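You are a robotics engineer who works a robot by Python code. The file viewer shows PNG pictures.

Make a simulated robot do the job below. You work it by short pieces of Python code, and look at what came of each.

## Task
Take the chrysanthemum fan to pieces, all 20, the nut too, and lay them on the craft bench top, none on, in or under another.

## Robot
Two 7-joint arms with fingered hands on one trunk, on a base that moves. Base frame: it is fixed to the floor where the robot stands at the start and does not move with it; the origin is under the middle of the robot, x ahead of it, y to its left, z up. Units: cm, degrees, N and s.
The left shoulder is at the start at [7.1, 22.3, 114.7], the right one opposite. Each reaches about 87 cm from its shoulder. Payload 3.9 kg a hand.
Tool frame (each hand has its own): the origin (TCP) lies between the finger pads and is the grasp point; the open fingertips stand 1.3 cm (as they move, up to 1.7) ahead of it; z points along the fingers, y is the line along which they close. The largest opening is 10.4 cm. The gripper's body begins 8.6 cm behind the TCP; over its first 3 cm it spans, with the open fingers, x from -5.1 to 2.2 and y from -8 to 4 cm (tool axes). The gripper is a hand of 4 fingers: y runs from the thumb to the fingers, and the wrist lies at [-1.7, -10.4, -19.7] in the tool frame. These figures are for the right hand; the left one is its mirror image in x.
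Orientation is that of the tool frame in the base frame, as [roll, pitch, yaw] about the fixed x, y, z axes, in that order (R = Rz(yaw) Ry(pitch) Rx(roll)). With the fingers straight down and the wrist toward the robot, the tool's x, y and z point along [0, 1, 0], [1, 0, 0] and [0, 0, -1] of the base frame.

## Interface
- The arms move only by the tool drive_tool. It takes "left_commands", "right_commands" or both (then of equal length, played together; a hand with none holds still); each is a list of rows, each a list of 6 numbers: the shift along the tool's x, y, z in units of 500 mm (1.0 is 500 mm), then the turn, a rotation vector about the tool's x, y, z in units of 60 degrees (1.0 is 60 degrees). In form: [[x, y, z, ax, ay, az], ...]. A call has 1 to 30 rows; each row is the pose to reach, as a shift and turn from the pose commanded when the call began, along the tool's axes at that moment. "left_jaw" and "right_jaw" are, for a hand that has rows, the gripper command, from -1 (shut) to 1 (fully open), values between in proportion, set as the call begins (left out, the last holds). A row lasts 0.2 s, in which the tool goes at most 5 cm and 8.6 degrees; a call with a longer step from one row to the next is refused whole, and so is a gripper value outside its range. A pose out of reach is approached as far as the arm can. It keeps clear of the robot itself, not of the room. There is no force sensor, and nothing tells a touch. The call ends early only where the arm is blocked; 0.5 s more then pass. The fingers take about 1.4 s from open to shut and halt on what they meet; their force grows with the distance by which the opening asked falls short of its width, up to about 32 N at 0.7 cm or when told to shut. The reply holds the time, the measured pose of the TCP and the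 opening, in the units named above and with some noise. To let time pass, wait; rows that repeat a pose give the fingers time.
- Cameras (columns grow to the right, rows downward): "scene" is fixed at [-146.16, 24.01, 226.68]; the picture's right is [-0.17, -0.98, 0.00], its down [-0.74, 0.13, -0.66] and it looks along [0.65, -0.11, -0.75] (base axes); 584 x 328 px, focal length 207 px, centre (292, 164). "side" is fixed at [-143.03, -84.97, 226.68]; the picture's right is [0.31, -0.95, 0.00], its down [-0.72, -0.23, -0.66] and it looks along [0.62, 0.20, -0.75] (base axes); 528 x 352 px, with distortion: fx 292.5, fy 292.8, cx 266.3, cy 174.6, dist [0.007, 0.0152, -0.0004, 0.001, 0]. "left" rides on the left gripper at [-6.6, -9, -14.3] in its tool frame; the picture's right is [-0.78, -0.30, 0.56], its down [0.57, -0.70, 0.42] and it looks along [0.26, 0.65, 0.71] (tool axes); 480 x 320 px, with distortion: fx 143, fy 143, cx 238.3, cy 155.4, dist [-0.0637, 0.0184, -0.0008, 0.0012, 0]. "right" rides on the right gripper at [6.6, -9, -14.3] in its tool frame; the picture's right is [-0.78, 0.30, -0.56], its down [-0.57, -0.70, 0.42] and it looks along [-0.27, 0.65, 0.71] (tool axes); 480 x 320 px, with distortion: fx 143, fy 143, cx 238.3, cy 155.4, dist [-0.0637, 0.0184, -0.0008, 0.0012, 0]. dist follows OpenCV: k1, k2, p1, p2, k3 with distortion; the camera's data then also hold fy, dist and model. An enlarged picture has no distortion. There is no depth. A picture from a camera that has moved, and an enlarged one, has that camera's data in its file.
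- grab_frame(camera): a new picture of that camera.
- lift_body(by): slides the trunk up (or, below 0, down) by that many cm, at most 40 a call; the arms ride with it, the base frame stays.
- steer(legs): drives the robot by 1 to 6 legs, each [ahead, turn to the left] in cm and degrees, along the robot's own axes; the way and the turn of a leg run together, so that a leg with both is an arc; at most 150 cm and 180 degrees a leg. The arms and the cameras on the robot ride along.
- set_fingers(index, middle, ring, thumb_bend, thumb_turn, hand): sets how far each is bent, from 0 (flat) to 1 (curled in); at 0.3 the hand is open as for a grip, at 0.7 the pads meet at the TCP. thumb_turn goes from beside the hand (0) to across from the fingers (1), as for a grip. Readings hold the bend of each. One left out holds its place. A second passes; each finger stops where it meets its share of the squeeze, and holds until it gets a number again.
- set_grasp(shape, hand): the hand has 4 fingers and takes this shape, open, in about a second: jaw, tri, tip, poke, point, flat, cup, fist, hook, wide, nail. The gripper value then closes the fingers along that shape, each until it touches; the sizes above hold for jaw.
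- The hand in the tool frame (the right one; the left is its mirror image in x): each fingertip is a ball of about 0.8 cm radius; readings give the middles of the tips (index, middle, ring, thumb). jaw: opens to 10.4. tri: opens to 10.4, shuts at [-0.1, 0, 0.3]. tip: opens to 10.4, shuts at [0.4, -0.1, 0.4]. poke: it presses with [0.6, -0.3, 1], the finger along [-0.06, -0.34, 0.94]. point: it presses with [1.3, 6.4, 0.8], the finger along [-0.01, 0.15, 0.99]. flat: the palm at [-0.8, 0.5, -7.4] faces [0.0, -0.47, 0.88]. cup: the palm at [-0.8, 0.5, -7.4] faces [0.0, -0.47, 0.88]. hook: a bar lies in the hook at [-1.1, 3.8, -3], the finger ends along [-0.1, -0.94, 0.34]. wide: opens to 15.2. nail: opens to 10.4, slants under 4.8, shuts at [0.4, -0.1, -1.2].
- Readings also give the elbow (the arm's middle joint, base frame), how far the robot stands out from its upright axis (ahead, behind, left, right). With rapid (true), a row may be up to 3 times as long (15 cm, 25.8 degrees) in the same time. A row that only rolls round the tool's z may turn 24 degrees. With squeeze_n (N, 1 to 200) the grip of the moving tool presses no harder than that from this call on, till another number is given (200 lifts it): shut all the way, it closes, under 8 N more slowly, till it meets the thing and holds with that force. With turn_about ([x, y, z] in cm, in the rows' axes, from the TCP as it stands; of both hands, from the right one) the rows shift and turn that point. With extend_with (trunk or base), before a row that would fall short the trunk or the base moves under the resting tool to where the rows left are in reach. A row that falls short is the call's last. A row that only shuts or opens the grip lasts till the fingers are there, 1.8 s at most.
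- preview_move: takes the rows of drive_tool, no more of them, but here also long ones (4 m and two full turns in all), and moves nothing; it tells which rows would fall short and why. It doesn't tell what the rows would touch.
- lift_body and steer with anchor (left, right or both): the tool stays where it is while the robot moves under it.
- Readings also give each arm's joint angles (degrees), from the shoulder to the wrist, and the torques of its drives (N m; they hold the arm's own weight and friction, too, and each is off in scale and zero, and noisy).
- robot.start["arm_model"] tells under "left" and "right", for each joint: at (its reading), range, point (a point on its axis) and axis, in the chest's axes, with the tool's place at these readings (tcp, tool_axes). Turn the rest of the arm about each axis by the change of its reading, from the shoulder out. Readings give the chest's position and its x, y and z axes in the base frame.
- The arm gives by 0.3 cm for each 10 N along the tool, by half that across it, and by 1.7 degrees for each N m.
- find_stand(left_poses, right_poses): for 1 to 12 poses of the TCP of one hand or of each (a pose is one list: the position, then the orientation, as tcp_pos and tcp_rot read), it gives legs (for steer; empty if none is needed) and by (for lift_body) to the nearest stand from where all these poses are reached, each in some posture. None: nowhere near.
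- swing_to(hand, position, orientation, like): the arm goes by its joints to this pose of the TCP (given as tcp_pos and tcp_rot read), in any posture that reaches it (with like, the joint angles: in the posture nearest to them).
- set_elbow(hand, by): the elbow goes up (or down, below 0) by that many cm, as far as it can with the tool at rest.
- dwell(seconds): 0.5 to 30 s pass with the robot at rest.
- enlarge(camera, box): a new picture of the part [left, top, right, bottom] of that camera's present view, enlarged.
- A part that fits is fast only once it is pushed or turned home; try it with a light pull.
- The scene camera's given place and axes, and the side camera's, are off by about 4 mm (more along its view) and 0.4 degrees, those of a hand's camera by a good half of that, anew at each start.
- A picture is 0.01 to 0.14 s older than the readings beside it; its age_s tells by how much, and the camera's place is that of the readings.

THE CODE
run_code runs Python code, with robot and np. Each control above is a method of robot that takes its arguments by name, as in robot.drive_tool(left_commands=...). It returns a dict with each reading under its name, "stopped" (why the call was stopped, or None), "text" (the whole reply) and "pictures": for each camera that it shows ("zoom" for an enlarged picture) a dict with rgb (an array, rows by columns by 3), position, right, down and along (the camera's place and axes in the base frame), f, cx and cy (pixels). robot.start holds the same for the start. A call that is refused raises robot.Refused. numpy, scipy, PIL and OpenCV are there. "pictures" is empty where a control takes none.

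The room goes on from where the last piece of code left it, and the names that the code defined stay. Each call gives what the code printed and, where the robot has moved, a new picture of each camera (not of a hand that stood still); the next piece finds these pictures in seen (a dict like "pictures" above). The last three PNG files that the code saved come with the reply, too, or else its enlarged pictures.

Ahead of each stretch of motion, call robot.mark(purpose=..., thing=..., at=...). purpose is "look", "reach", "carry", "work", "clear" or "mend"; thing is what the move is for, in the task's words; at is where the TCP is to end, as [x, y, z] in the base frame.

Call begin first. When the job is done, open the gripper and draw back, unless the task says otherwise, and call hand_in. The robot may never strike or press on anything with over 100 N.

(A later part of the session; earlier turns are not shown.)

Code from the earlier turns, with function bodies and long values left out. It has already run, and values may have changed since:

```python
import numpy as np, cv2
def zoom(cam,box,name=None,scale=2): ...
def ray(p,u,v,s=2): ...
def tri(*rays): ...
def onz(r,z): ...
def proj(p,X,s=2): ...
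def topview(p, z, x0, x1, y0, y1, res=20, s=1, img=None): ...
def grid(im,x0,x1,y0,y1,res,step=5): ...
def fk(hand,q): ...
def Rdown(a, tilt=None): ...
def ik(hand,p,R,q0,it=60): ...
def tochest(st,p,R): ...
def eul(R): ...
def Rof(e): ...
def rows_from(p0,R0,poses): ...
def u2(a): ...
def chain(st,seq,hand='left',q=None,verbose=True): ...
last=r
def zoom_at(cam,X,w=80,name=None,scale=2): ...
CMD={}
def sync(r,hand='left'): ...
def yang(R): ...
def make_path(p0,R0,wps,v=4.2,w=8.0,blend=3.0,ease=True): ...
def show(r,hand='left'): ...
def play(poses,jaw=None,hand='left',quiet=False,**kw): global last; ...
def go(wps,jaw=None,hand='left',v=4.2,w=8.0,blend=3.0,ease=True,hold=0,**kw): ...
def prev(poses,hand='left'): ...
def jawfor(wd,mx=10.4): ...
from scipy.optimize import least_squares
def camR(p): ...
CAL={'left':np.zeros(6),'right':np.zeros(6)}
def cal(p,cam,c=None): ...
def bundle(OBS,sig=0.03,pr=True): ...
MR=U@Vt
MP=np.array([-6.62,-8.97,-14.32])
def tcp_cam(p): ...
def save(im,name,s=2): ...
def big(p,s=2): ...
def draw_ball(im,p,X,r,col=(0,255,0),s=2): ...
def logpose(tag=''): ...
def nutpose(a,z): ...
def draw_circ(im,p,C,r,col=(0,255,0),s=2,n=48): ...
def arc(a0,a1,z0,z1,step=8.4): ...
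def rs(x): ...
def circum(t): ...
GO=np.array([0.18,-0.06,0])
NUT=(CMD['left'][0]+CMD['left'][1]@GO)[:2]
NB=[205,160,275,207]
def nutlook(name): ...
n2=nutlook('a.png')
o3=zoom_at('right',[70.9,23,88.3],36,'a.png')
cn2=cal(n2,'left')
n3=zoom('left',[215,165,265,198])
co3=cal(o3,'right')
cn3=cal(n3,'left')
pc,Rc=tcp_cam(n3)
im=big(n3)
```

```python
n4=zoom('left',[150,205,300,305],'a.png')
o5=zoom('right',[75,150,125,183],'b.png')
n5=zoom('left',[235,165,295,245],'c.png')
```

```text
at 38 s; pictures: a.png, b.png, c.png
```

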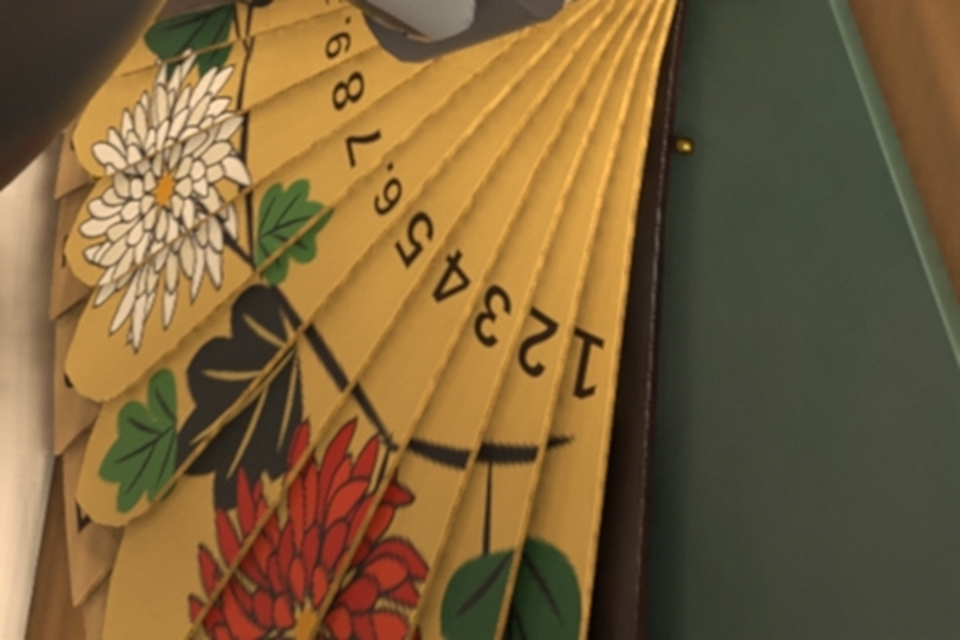

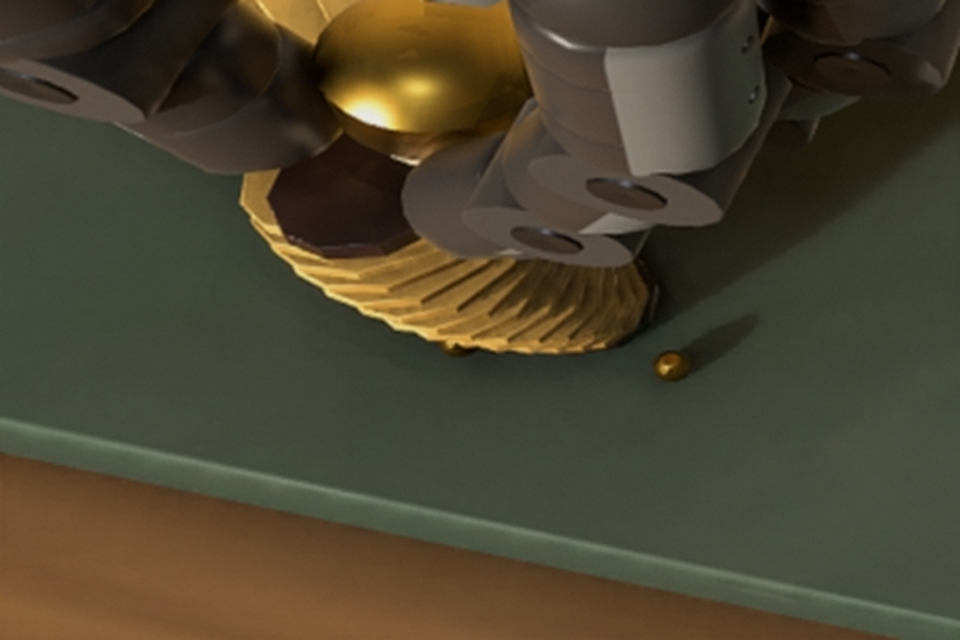

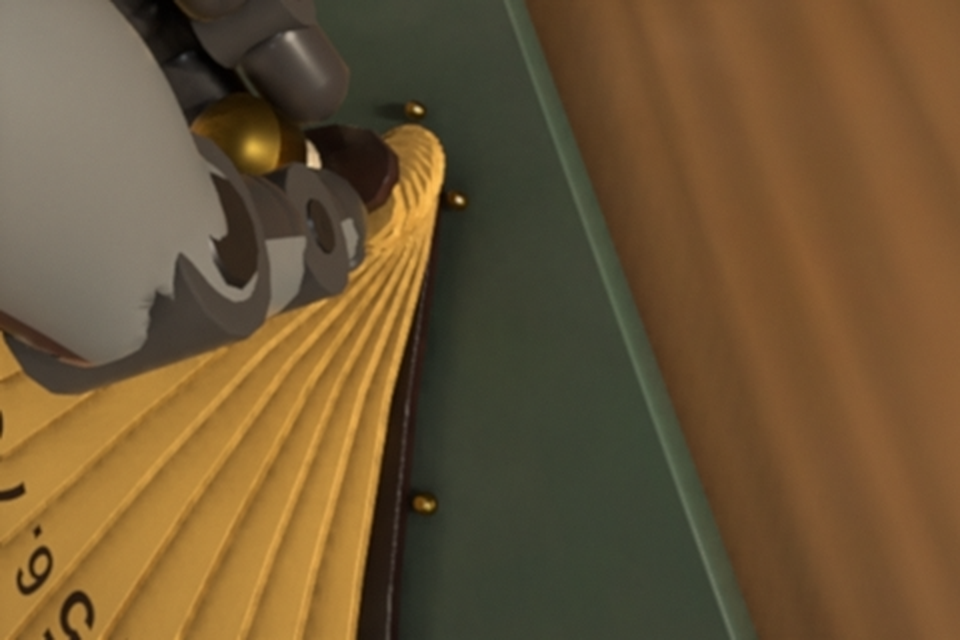

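```python
robot.mark(purpose='mend',thing='seat the fan and grip the nut anew',at=[70.7,22.8,89.4])
p0,R0=CMD['left']
play([(p0+[-0.25,-0.15,-0.05],R0)]); logpose('back'); print(last['left_joint torques'],circum(last['left_fingertips']))
play([CMD['left']],jaw=jawfor(3.2)); logpose('open'); print(last['left_joint torques'])
n3=zoom('left',[215,165,265,198],'a.png')
o5=zoom('right',[75,150,125,183],'b.png')
o4=zoom('right',[0,70,200,203],'c.png')
```

```text
t 38.1 stop None pos [70.6, 22.9, 88.95] rot [-179.5, 0.2, 14.8] w 1.24 tips [[-0.75, 0.86, 0.25], [1.13, 1.42, 0.36], [2.96, -0.42, -6.43], [0.05, -1.61, 0.26]] q [19.0, 64.8, -28.0, 117.7, 80.5, -59.8, -24.6] cz 120.92
back cmd [70.75 22.8  89.01] read-cmd [-0.15  0.1  -0.06] cam-cmd [-0.14  0.18  0.02] rot [ 0.31  0.23 -0.05]
[9.99, 6.89, 11.65, 1.9, -0.55, 0.51, 0.02] (array([ 0.55, -0.08]), 1.61)
t 39.6 stop None pos [70.56, 22.88, 88.97] rot [-179.6, 0.2, 14.9] w 3.08 tips [[-0.85, 2.31, 0.45], [1.07, 2.38, 0.38], [2.99, -0.74, -5.49], [0.12, -2.47, 0.41]] q [19.0, 64.9, -28.0, 117.8, 80.4, -59.8, -24.4] cz 120.92
open cmd [70.75 22.8  89.01] read-cmd [-0.19  0.08 -0.04] cam-cmd [-0.17  0.16  0.04] rot [0.34 0.25 0.08]
[10.44, 6.11, 11.21, 1.96, -0.53, 0.49, -0.08]
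at 40 s; pictures: scene, left, side, a.png, b.png, c.png
```

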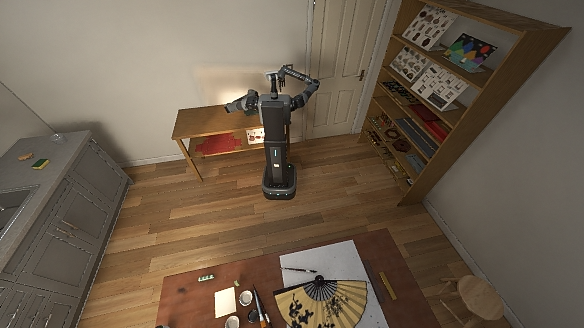

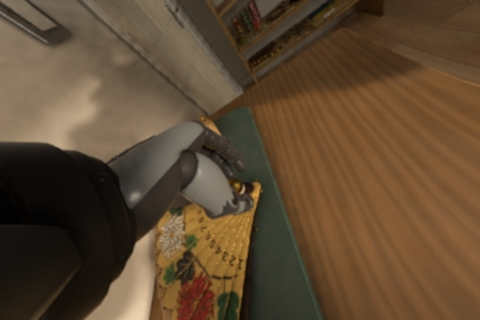

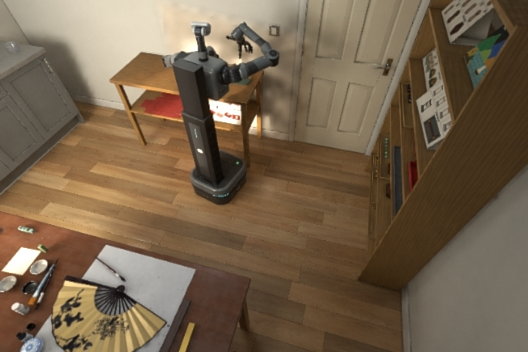

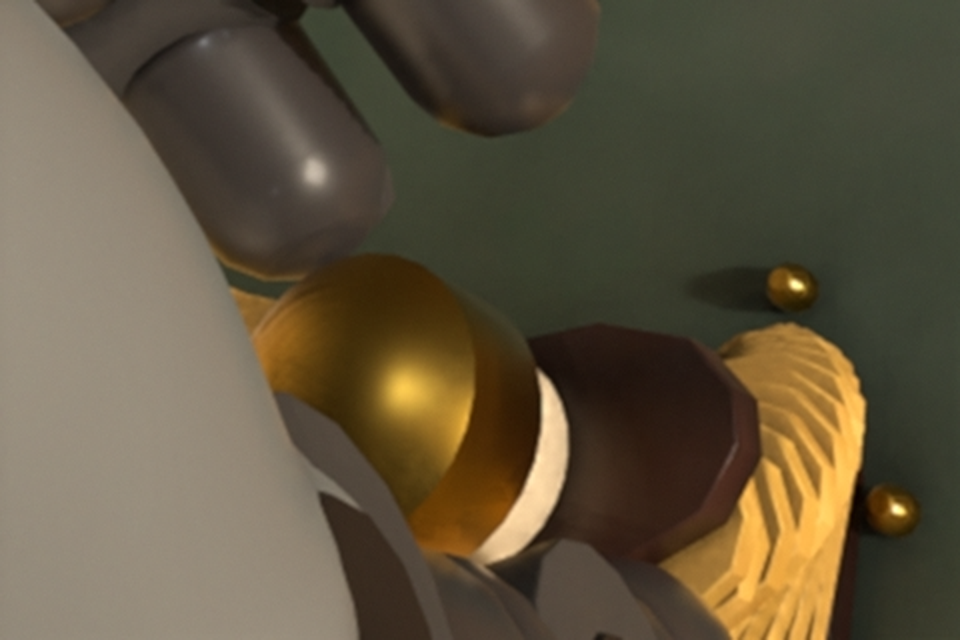

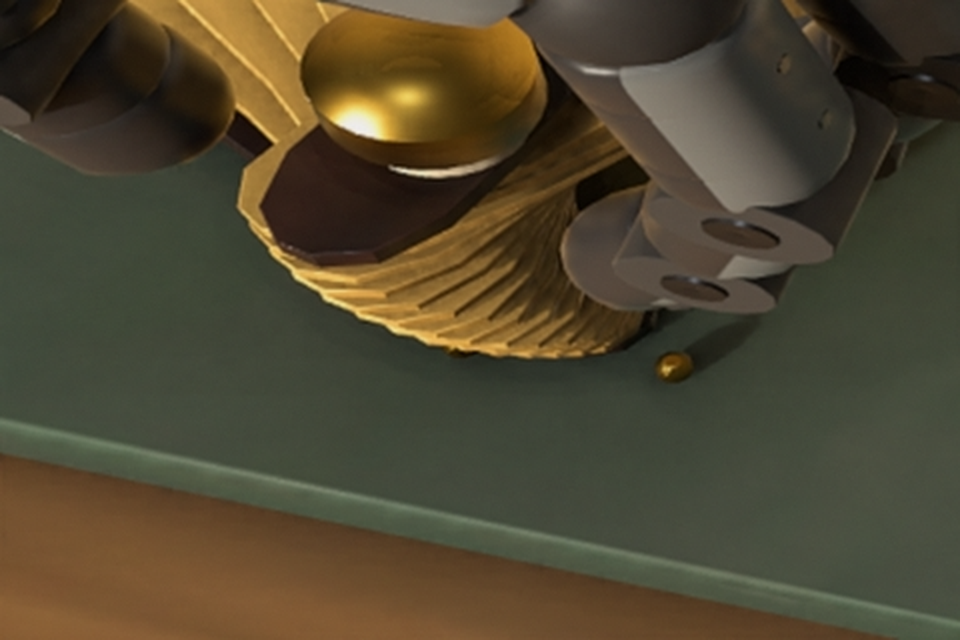

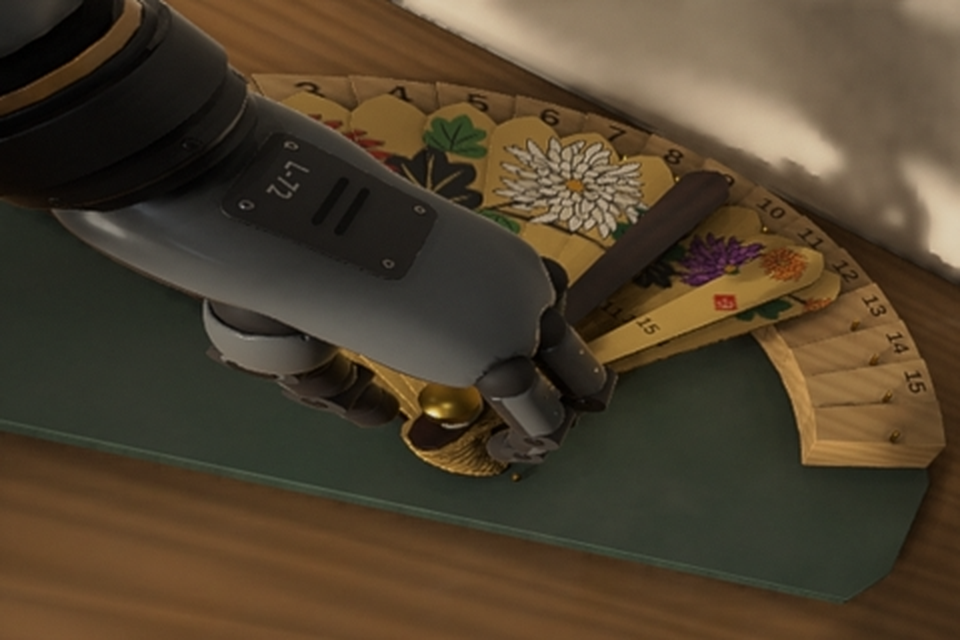

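```python
X,e=tri(ray(cal(n3,'left'),362,392),ray(cal(o5,'right'),420,74)); pc,Rc=tcp_cam(n3); print(X,e,(Rc.T@(X-pc)).round(2))
CMD['left']=(pc.copy(),Rc.copy())
NUT=X[:2].copy(); GO=np.array([0.08,-0.05,0]); ZN=X[2]+0.08
play([nutpose(-75,ZN)]*2); logpose('set')
n3=zoom('left',[215,165,265,198],'a.png'); print(last['left_joint torques'])
play([CMD['left']],jaw=jawfor(0.55),squeeze_n=200); logpose('shut'); print(last['left_joint torques'],circum(last['left_fingertips']),last['left_bend'])
n4=zoom('left',[215,165,265,198],'b.png')
o5=zoom('right',[75,150,125,183],'c.png')
```

```text
[71.29 23.13 88.99] [0.09, 0.09] [0.73 0.03 0.06]
t 40.3 stop None pos [71.15, 22.73, 88.89] rot [179.7, 0.1, 14.9] w 3.15 tips [[-0.98, 2.42, 0.38], [1.07, 2.38, 0.38], [2.92, -0.75, -5.5], [0.01, -2.47, 0.3]] q [19.5, 64.2, -28.0, 116.6, 80.7, -59.5, -25.4] cz 120.92
set cmd [71.23 23.06 89.07] read-cmd [-0.08 -0.33 -0.18] cam-cmd [ 0.03 -0.31 -0.12] rot [-0.31 -0.02 -0.13]
[10.16, 6.74, 11.84, 1.68, -0.55, 0.57, -0.07]
t 41.6 stop None pos [71.11, 22.74, 88.88] rot [179.5, -0.1, 14.9] w 1.46 tips [[-0.79, 1.43, 0.35], [1.12, 1.35, 0.26], [2.98, -0.71, -6.13], [-0.02, -1.22, 0.08]] q [19.3, 64.2, -27.9, 116.6, 80.8, -59.3, -25.6] cz 120.92
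shut cmd [71.23 23.06 89.07] read-cmd [-0.12 -0.32 -0.19] cam-cmd [-0.01 -0.22 -0.01] rot [-0.44 -0.17 -0.07]
[10.55, 6.63, 12.46, 1.62, -0.72, 0.66, -0.08] (array([0.12, 0.26]), 1.48) [0.67, 0.66, 1.0, 0.65, 1.0]
at 42 s; pictures: scene, left, side, a.png, b.png, c.png
```

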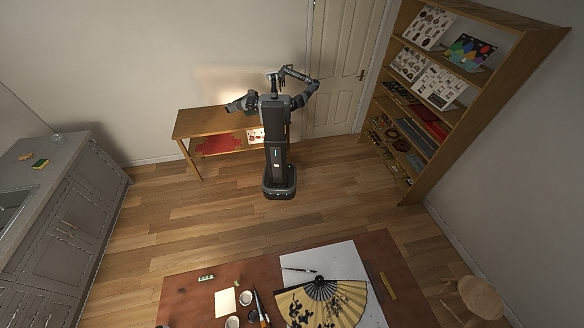

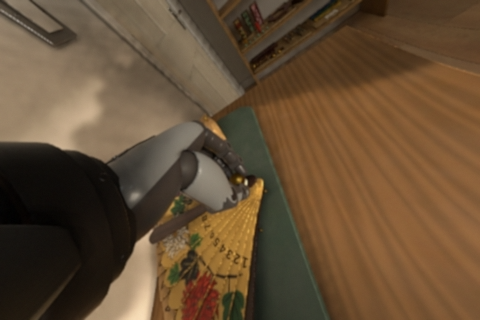

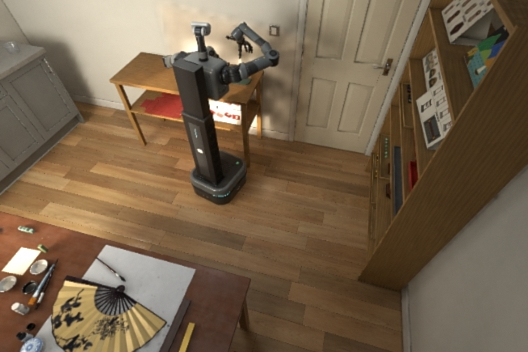

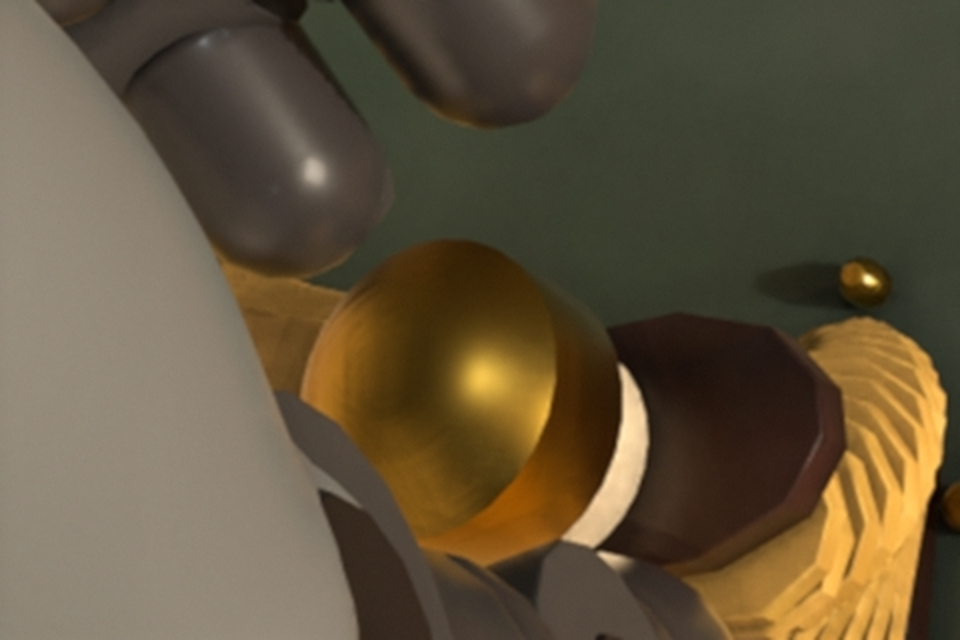

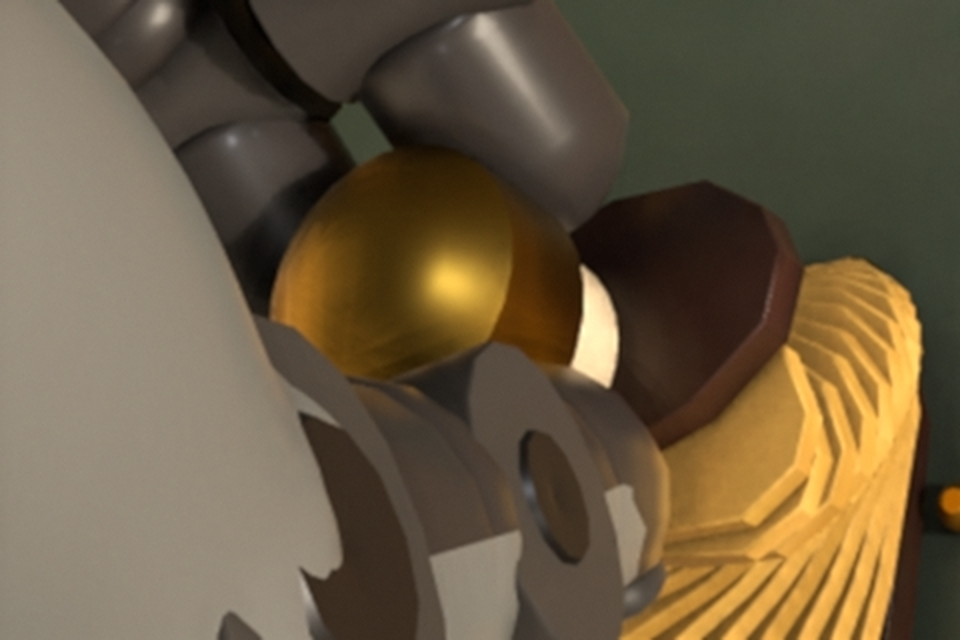

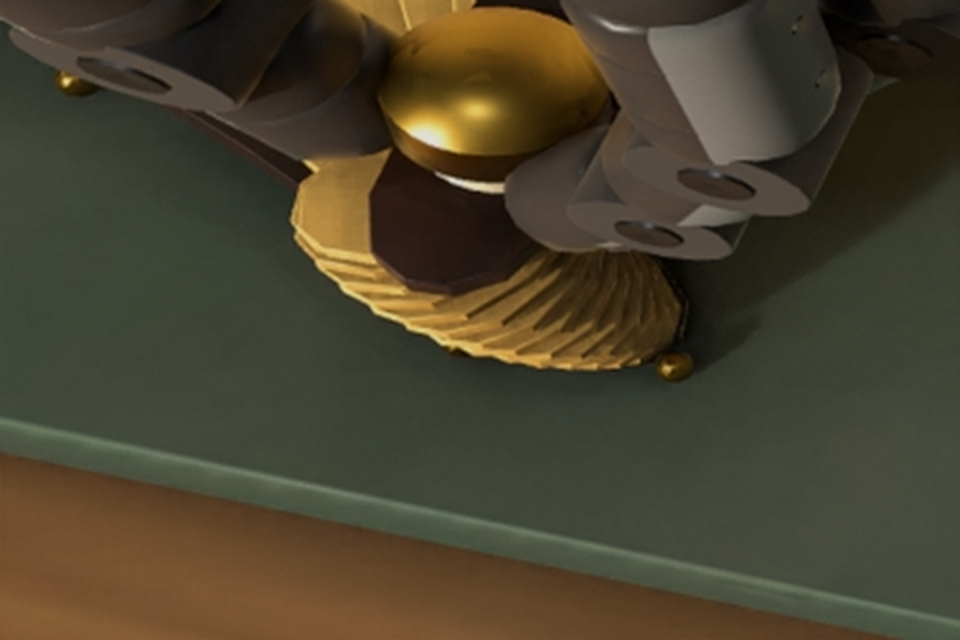

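```python
o6=zoom('right',[0,70,200,203])
n6=zoom('left',[150,130,390,320])
GO=np.array([0.12,0.26,0]); NUT=(CMD['left'][0]+CMD['left'][1]@GO)[:2]; ZN=CMD['left'][0][2]
robot.mark(purpose='work',thing='unscrew the nut',at=[*NUT.round(1),89.0])
play([nutpose(a,ZN) for a in (-72,-68,-64,-61)]); logpose('t14'); print(last['left_joint torques'],circum(last['left_fingertips']),last['left_bend'])
n5=zoom('left',[215,165,265,198],'a.png')
o7=zoom('right',[0,70,200,203])
save(np.vstack([big(o6)[:480],big(o7)[:480]]),'b.png')
n7=zoom('left',[150,130,390,320])
save(np.hstack([big(n6)[:,:700],big(n7)[:,:700]]),'c.png')
```

```text
t 47.1 stop None pos [71.06, 22.78, 88.91] rot [179.8, -0.3, 28.4] w 1.27 tips [[-0.81, 1.08, 0.23], [1.13, 1.26, 0.29], [2.97, -0.41, -6.41], [0.29, -1.27, 0.18]] q [15.3, 64.8, -28.1, 121.5, 67.3, -55.7, -6.5] cz 120.78
t14 cmd [71.18 23.01 89.07] read-cmd [-0.12 -0.23 -0.16] cam-cmd [ 0.02 -0.14 -0.  ] rot [-0.14 -0.42 -0.6 ]
[9.47, 6.32, 12.06, 1.8, -1.29, 0.72, 0.08] (array([0.26, 0.15]), 1.42) [0.7, 0.66, 1.0, 0.65, 1.0]
at 47 s; pictures: scene, left, side, a.png, b.png, c.png
```

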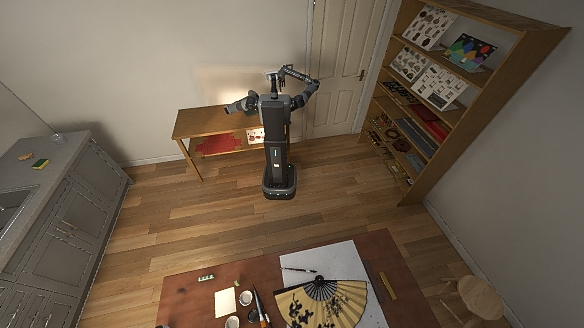

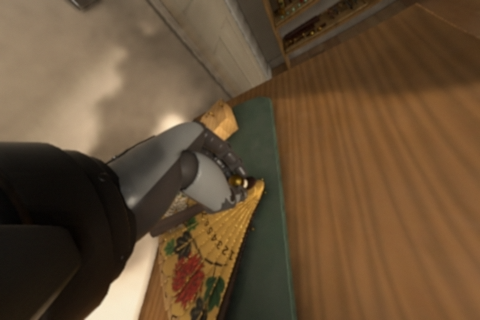

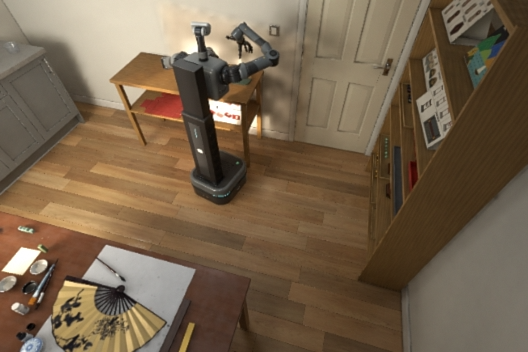

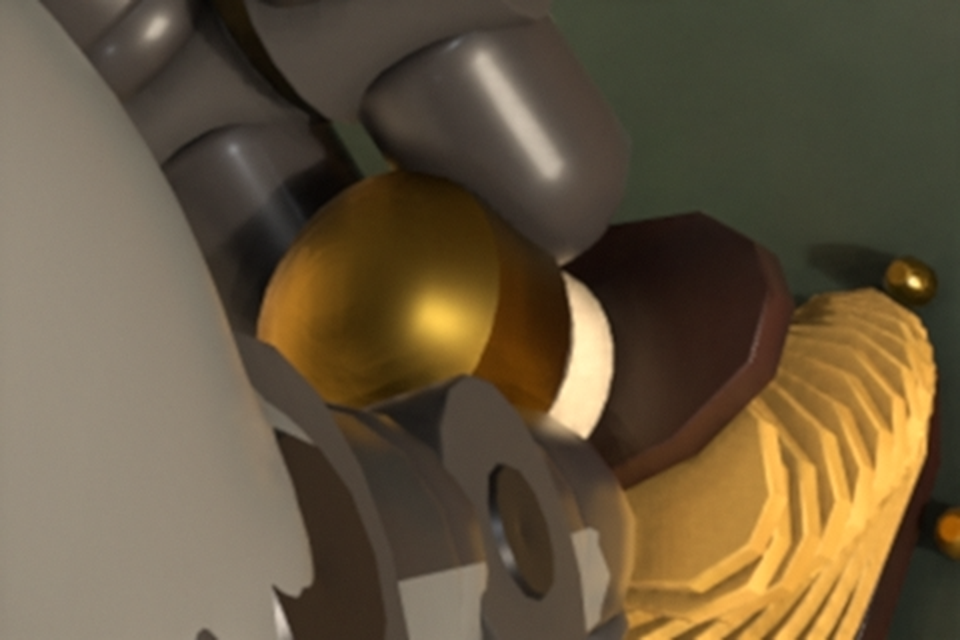

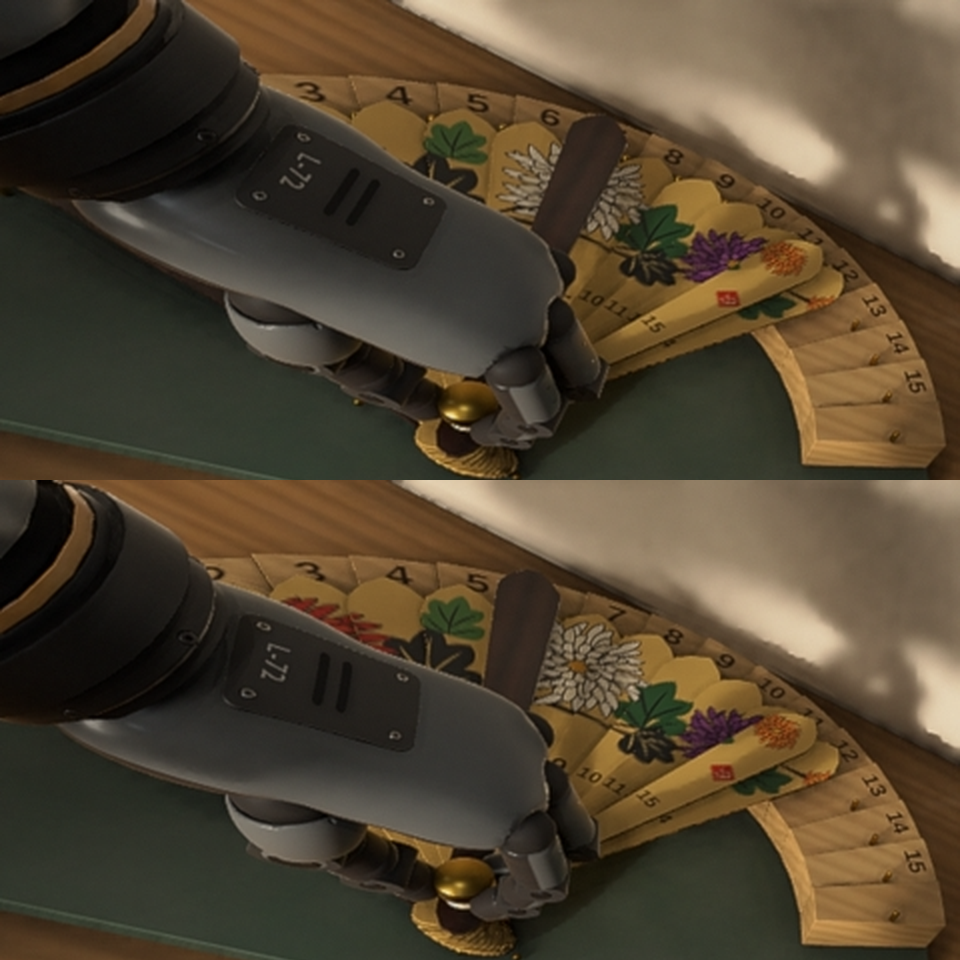

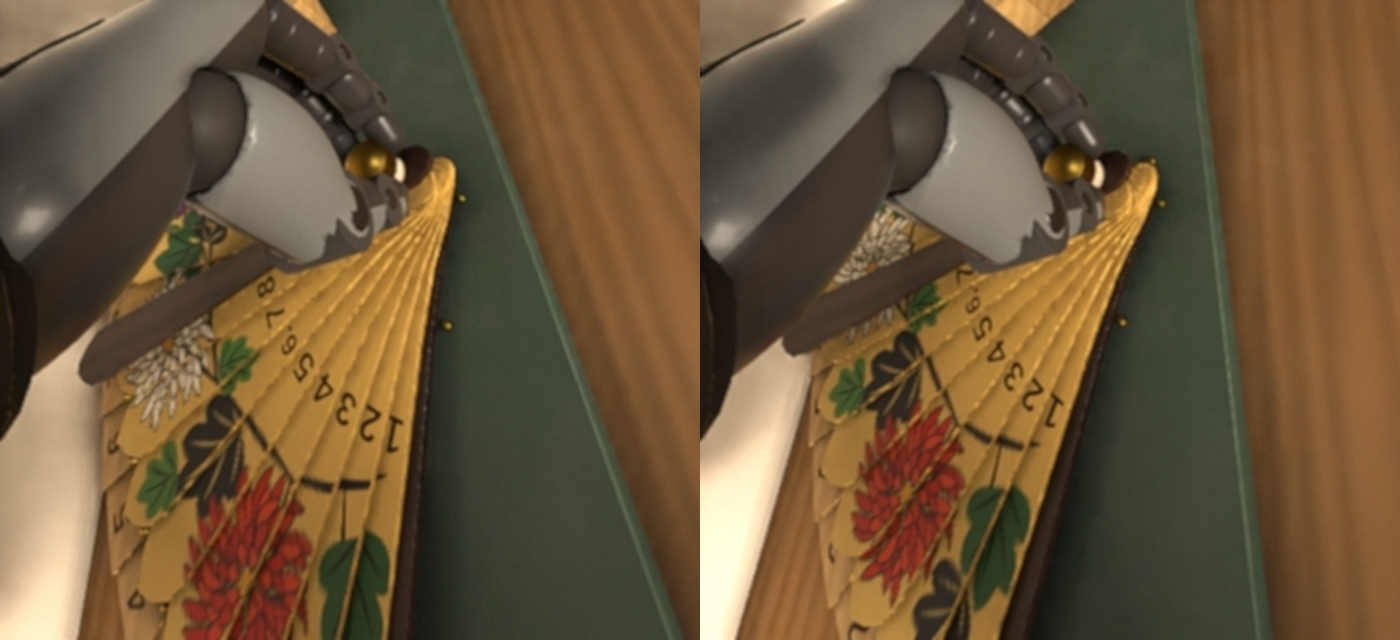

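```python
robot.mark(purpose='mend',thing='grip the nut higher, clear of the guard',at=[71.1,22.9,89.55])
play([nutpose(-69,ZN)],quiet=True)
play([CMD['left']],jaw=jawfor(3.6),quiet=True)
NUT=np.array([71.33,23.05]); GO=np.array([0.1,0.22,0])
ps=[nutpose(-69,ZN+0.5)]+arc(-69,-15,ZN+0.7,ZN+0.55)
play(ps); logpose('set'); print(last['left_joint torques'])
n3=zoom('left',[215,165,265,198],'a.png')
n6=zoom('left',[130,70,370,230],'b.png')
o5=zoom('right',[0,70,200,203],'c.png')
```

```text
t 51.5 stop None pos [71.02, 22.86, 89.43] rot [179.6, 0.0, 74.7] w 3.52 tips [[-0.91, 2.48, 0.43], [1.14, 2.45, 0.35], [3.01, -0.75, -5.41], [-0.04, -2.67, 0.27]] q [9.8, 53.5, -31.3, 128.3, 22.6, -73.2, 50.0] cz 120.8
set cmd [71.09 23.01 89.62] read-cmd [-0.07 -0.15 -0.19] cam-cmd [-0.05 -0.24  0.17] rot [-0.24 -0.45 -0.1 ]
[9.19, 4.81, 9.12, 3.52, -1.35, 0.35, -0.1]
at 52 s; pictures: scene, left, side, a.png, b.png, c.png
```

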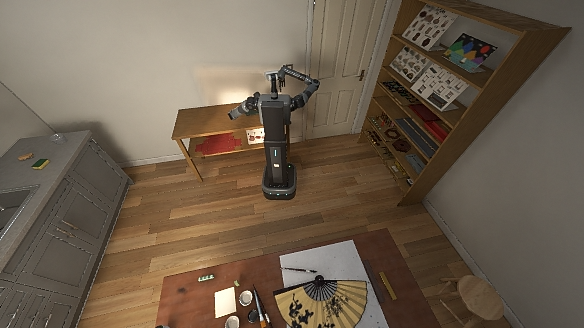

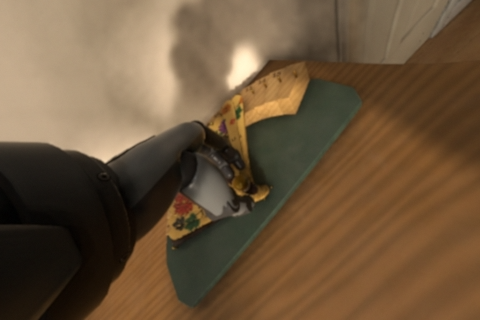

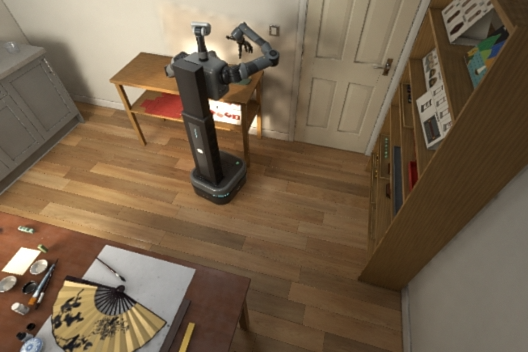

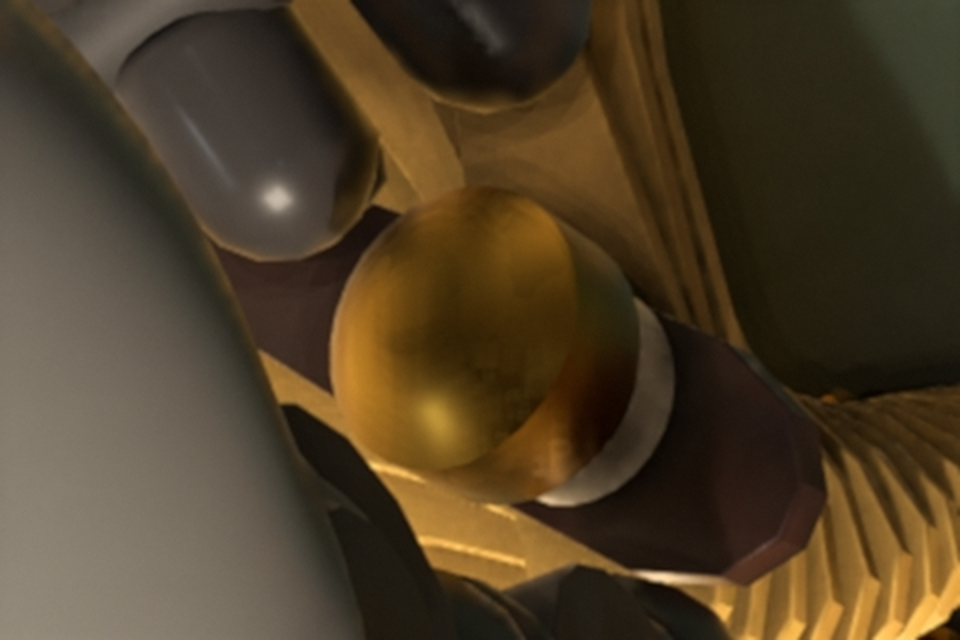

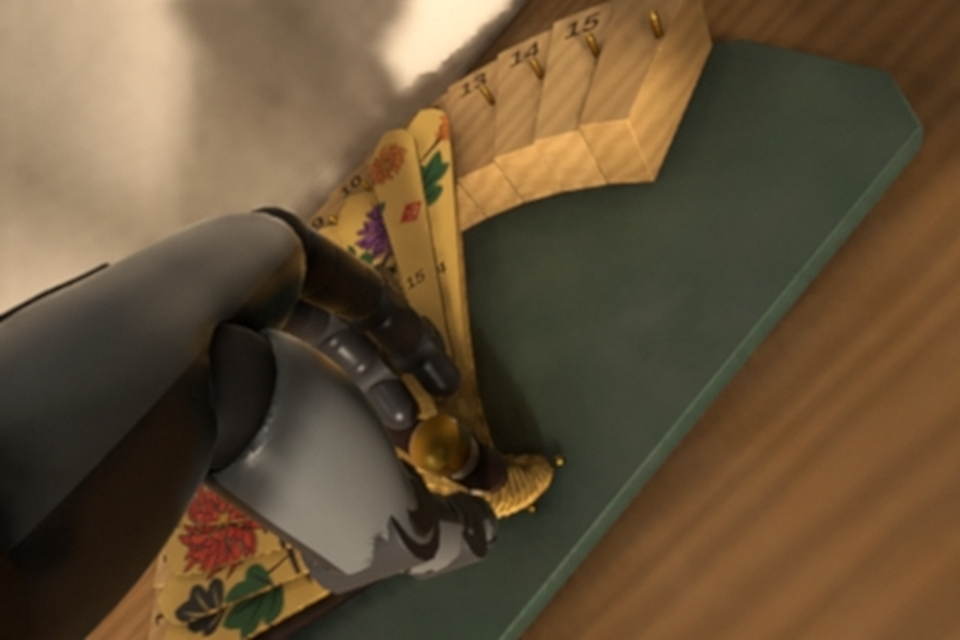

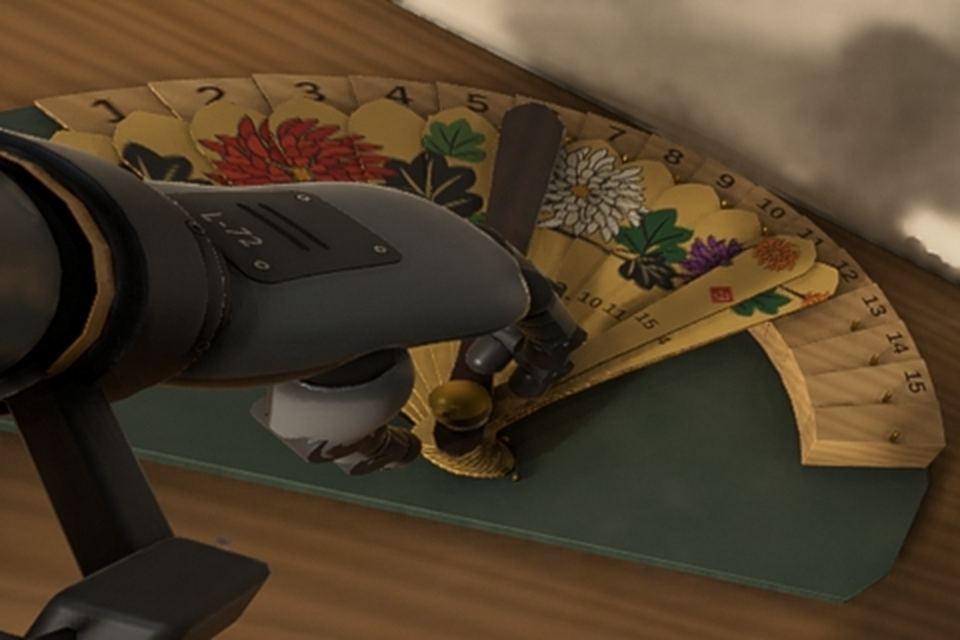

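```python
def toolcam(p,c):
    q=dict(p); q['position']=MP.copy(); q['right'],q['down'],q['along']=MR.T
    return cal(q,'left',c)
C1=np.array([0.15,0.12,-0.02,-0.35,0.05,-0.39]); C2=CAL['left']
def fitcirc(p,c,pts,R=None,z=None):
    q=toolcam(p,c); rs=[ray(q,u,v) for u,v in pts]
    def res(x):
        zz=x[2] if z is None else z; RR=R if R is not None else x[2]
        return [np.linalg.norm((o+d*(zz-o[2])/d[2])[:2]-x[:2])-RR for o,d in rs]
    s=least_squares(res,[0,0,0.0 if z is None else 1.0]); return s.x.round(2),np.abs(s.fun).max().round(3)
rim_n4=[(272,310),(290,240),(340,183),(420,147),(480,162),(508,205),(513,250),(503,305)]
rim_n5=[(258,335),(278,260),(330,203),(405,171),(470,190),(495,235),(499,280),(488,335)]
rim_n3=[(331,350),(350,275),(400,215),(475,186),(540,205),(572,255),(578,310),(555,385),(500,445),(435,471),(370,450)]
for c in (C1,C2):
    print('n4',fitcirc(n4,c,rim_n4,R=1.0),'n5',fitcirc(n5,c,rim_n5,R=1.0),'n3',fitcirc(n3,c,rim_n3,R=1.0))
    for z in (-0.4,-0.2,0,0.2): print(z,fitcirc(n4,c,rim_n4,z=z),fitcirc(n5,c,rim_n5,z=z),fitcirc(n3,c,rim_n3,z=z+0.5))
o8=zoom('right',[75,135,135,175],'a.png')
im=big(n3)
for c,col in ((C1,(0,255,0)),(C2,(255,0,0))):
    for t in last['left_fingertips']: draw_ball(im,toolcam(n3,c),np.array(t),0.75,col)
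for u in rim_n3: cv2.circle(im,u,2,(0,255,255),-1)
save(im,'b.png')
```

```text
n4 (array([0.41, 0.76, 0.3 ]), np.float64(0.041)) n5 (array([0.56, 0.63, 0.27]), np.float64(0.037)) n3 (array([0.19, 0.35, 0.51]), np.float64(0.017))
-0.4 (array([0.07, 0.28, 0.95]), np.float64(0.039)) (array([0.23, 0.18, 0.95]), np.float64(0.035)) (array([-0.01,  0.09,  0.97]), np.float64(0.017))
-0.2 (array([0.17, 0.42, 0.96]), np.float64(0.04)) (array([0.33, 0.31, 0.97]), np.float64(0.035)) (array([0.09, 0.21, 0.99]), np.float64(0.017))
0 (array([0.27, 0.55, 0.98]), np.float64(0.04)) (array([0.43, 0.45, 0.98]), np.float64(0.036)) (array([0.18, 0.34, 1.  ]), np.float64(0.017))
0.2 (array([0.36, 0.69, 0.99]), np.float64(0.041)) (array([0.53, 0.58, 0.99]), np.float64(0.036)) (array([0.27, 0.47, 1.01]), np.float64(0.017))
n4 (array([0.3 , 0.77, 0.33]), np.float64(0.041)) n5 (array([0.45, 0.65, 0.29]), np.float64(0.036)) n3 (array([0.08, 0.39, 0.56]), np.float64(0.018))
-0.4 (array([-0.06,  0.28,  0.95]), np.float64(0.038)) (array([0.1 , 0.18, 0.95]), np.float64(0.034)) (array([-0.14,  0.09,  0.97]), np.float64(0.018))
-0.2 (array([0.04, 0.42, 0.96]), np.float64(0.039)) (array([0.2 , 0.31, 0.96]), np.float64(0.035)) (array([-0.04,  0.22,  0.98]), np.float64(0.018))
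0 (array([0.14, 0.55, 0.98]), np.float64(0.04)) (array([0.3 , 0.45, 0.98]), np.float64(0.035)) (array([0.05, 0.35, 1.  ]), np.float64(0.018))
0.2 (array([0.24, 0.69, 0.99]), np.float64(0.04)) (array([0.4 , 0.58, 0.99]), np.float64(0.036)) (array([0.15, 0.48, 1.01]), np.float64(0.018))
at 52 s; pictures: a.png, b.png
```

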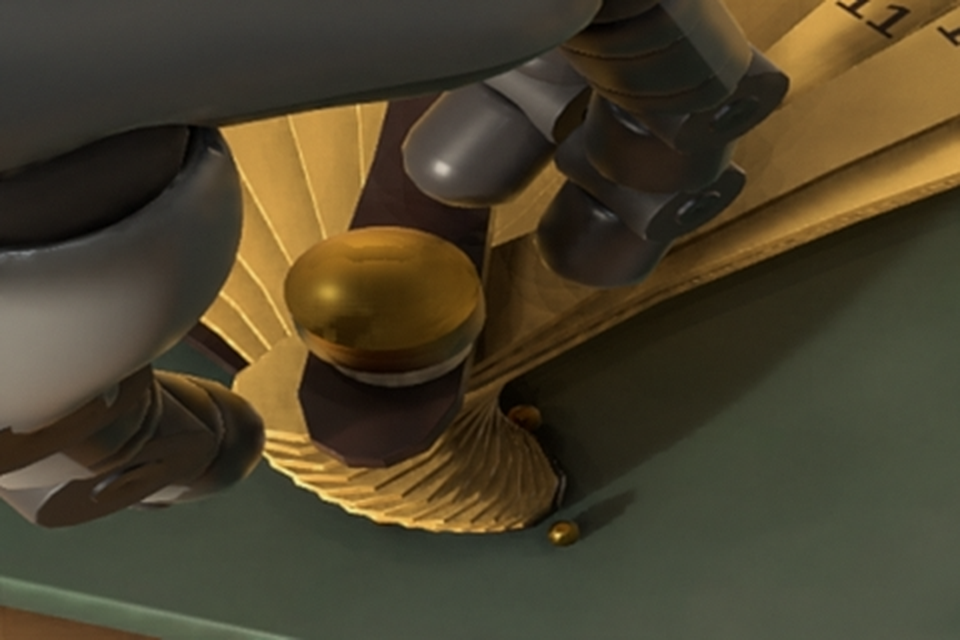

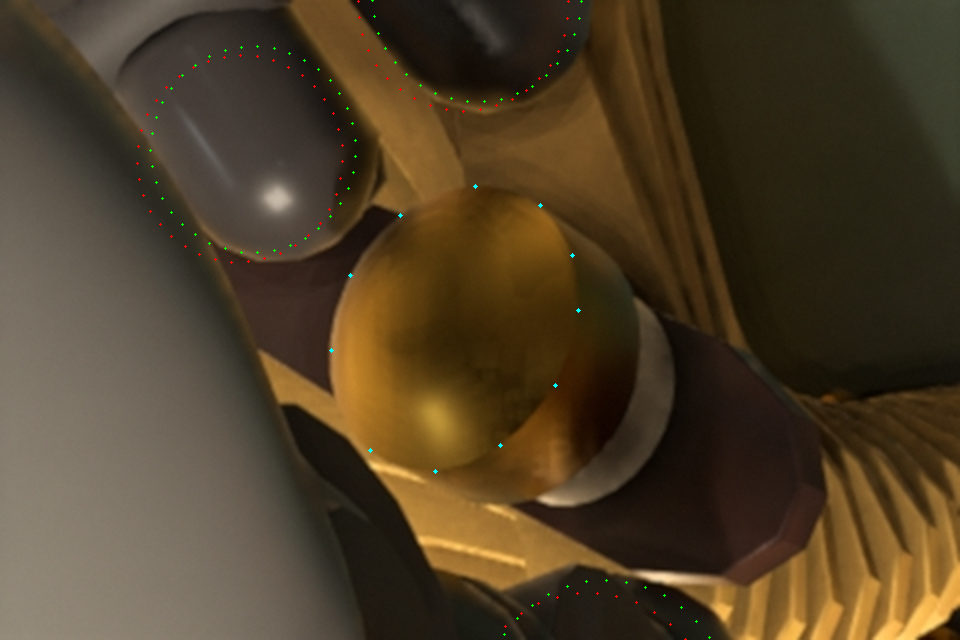

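```python
play([CMD['left']],jaw=jawfor(0.55)); logpose('shut'); print(last['left_joint torques'],circum(last['left_fingertips']),last['left_bend'])
n4=zoom('left',[215,165,265,198]); o6=zoom('right',[0,70,200,203])
c,rr=circum(last['left_fingertips'])
save(np.hstack([big(n4)[:,100:860],big(zoom('right',[75,135,135,175]))[:,100:860]]),'a.png')
save(big(o6),'b.png')
```

```text
t 52.8 stop None pos [71.03, 22.86, 89.4] rot [179.6, -0.1, 74.6] w 0.88 tips [[-0.8, 1.19, 0.42], [1.08, 1.13, 0.38], [3.0, -0.68, -5.89], [0.01, -1.39, 0.25]] q [9.8, 53.6, -31.3, 128.2, 22.6, -73.1, 49.9] cz 120.8
shut cmd [71.09 23.01 89.62] read-cmd [-0.06 -0.15 -0.22] cam-cmd [-0.04 -0.24  0.15] rot [-0.17 -0.48 -0.3 ]
[8.72, 4.5, 9.52, 3.46, -1.53, 0.36, -0.11] (array([0.1 , 0.06]), 1.45) [0.66, 0.67, 0.98, 0.65, 1.0]
at 53 s; pictures: scene, left, side, a.png, b.png
```

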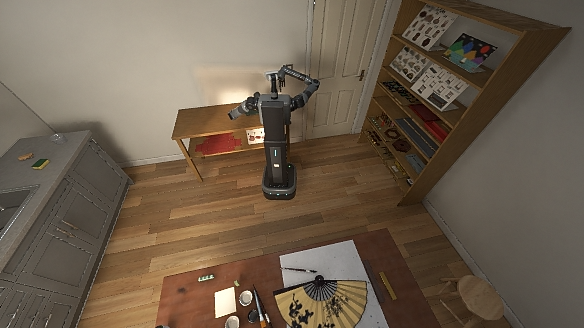

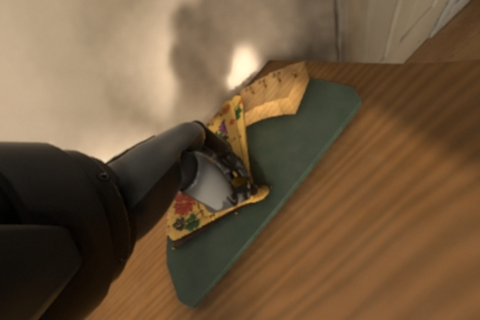

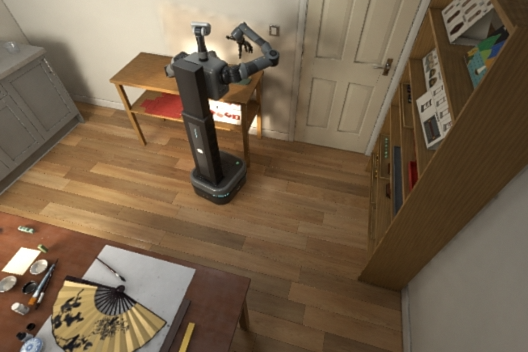

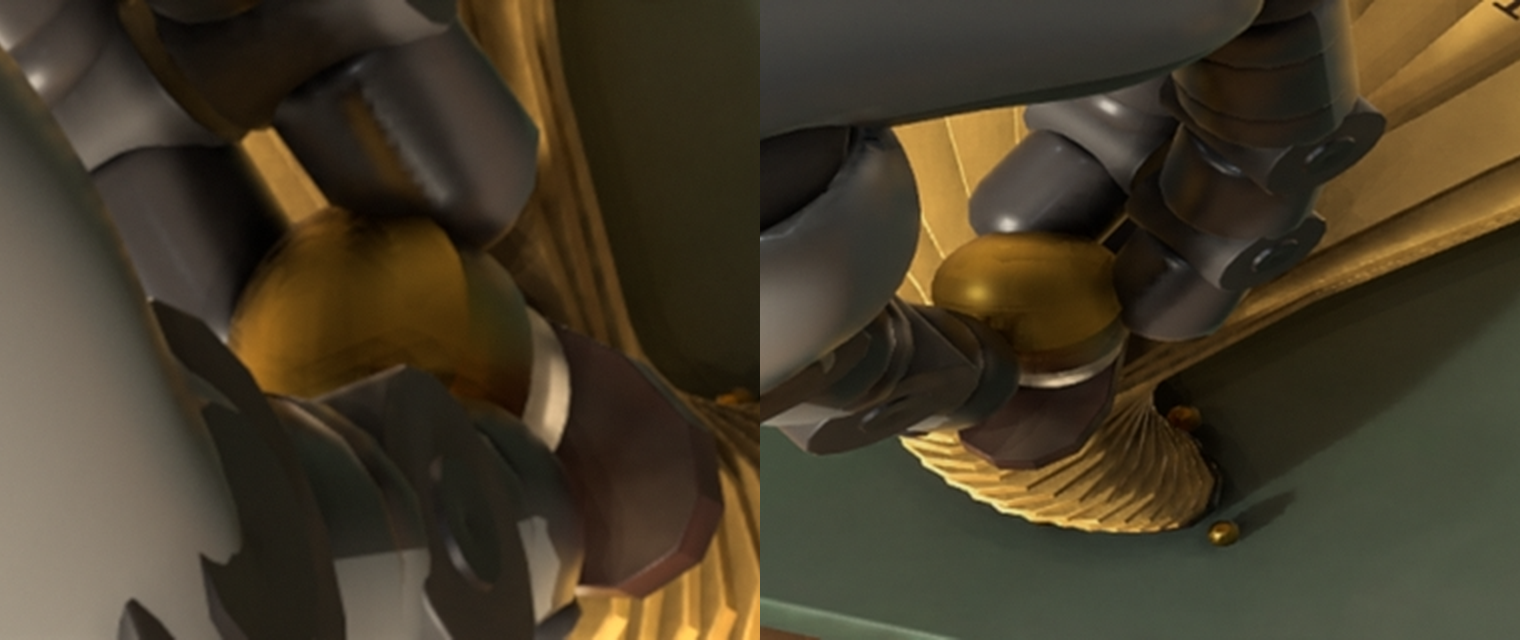

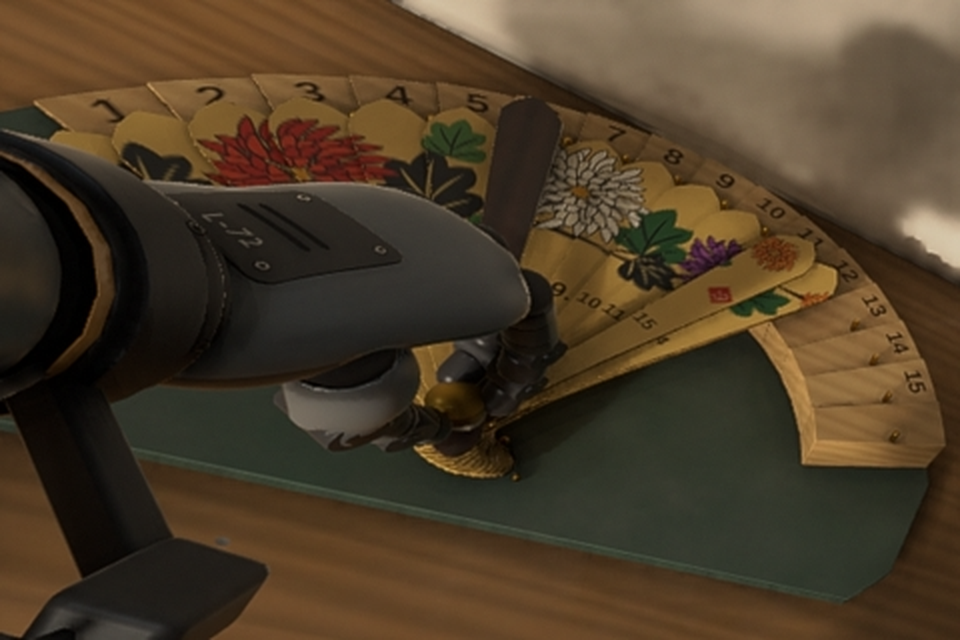

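```python
GO=np.array([0.1,0.08,0]); NUT=(CMD['left'][0]+CMD['left'][1]@GO)[:2]; ZN=CMD['left'][0][2]
robot.mark(purpose='work',thing='unscrew the nut',at=[*NUT.round(1),89.6])
def nutview():
    global n4,o6,o8
    print(last['left_joint torques'],circum(last['left_fingertips']),last['left_bend'])
    n4=zoom('left',[215,165,265,198]); o8=zoom('right',[75,135,135,175]); o6=zoom('right',[0,70,200,203])
    save(np.hstack([big(n4)[:,100:860],big(o8)[:,100:860]]),'a.png'); save(big(o6),'b.png')
play([nutpose(a,ZN) for a in (-12,-8,-4,-1)]); logpose('t14'); nutview()
```

```text
t 54.0 stop None pos [71.05, 22.88, 89.44] rot [179.9, 0.2, 88.7] w 0.89 tips [[-0.8, 1.19, 0.42], [1.08, 1.13, 0.38], [2.99, -0.46, -6.39], [0.05, -1.34, 0.32]] q [11.7, 49.1, -34.0, 127.3, 14.6, -83.0, 62.6] cz 120.8
t14 cmd [71.11 22.99 89.62] read-cmd [-0.06 -0.11 -0.18] cam-cmd [ 0.01 -0.17  0.16] rot [-0.22 -0.28 -0.2 ]
[8.82, 3.73, 8.77, 3.99, -1.55, 0.31, -0.04] (array([0.11, 0.09]), 1.43) [0.66, 0.67, 1.0, 0.65, 1.0]
at 54 s; pictures: scene, left, side, a.png, b.png
```

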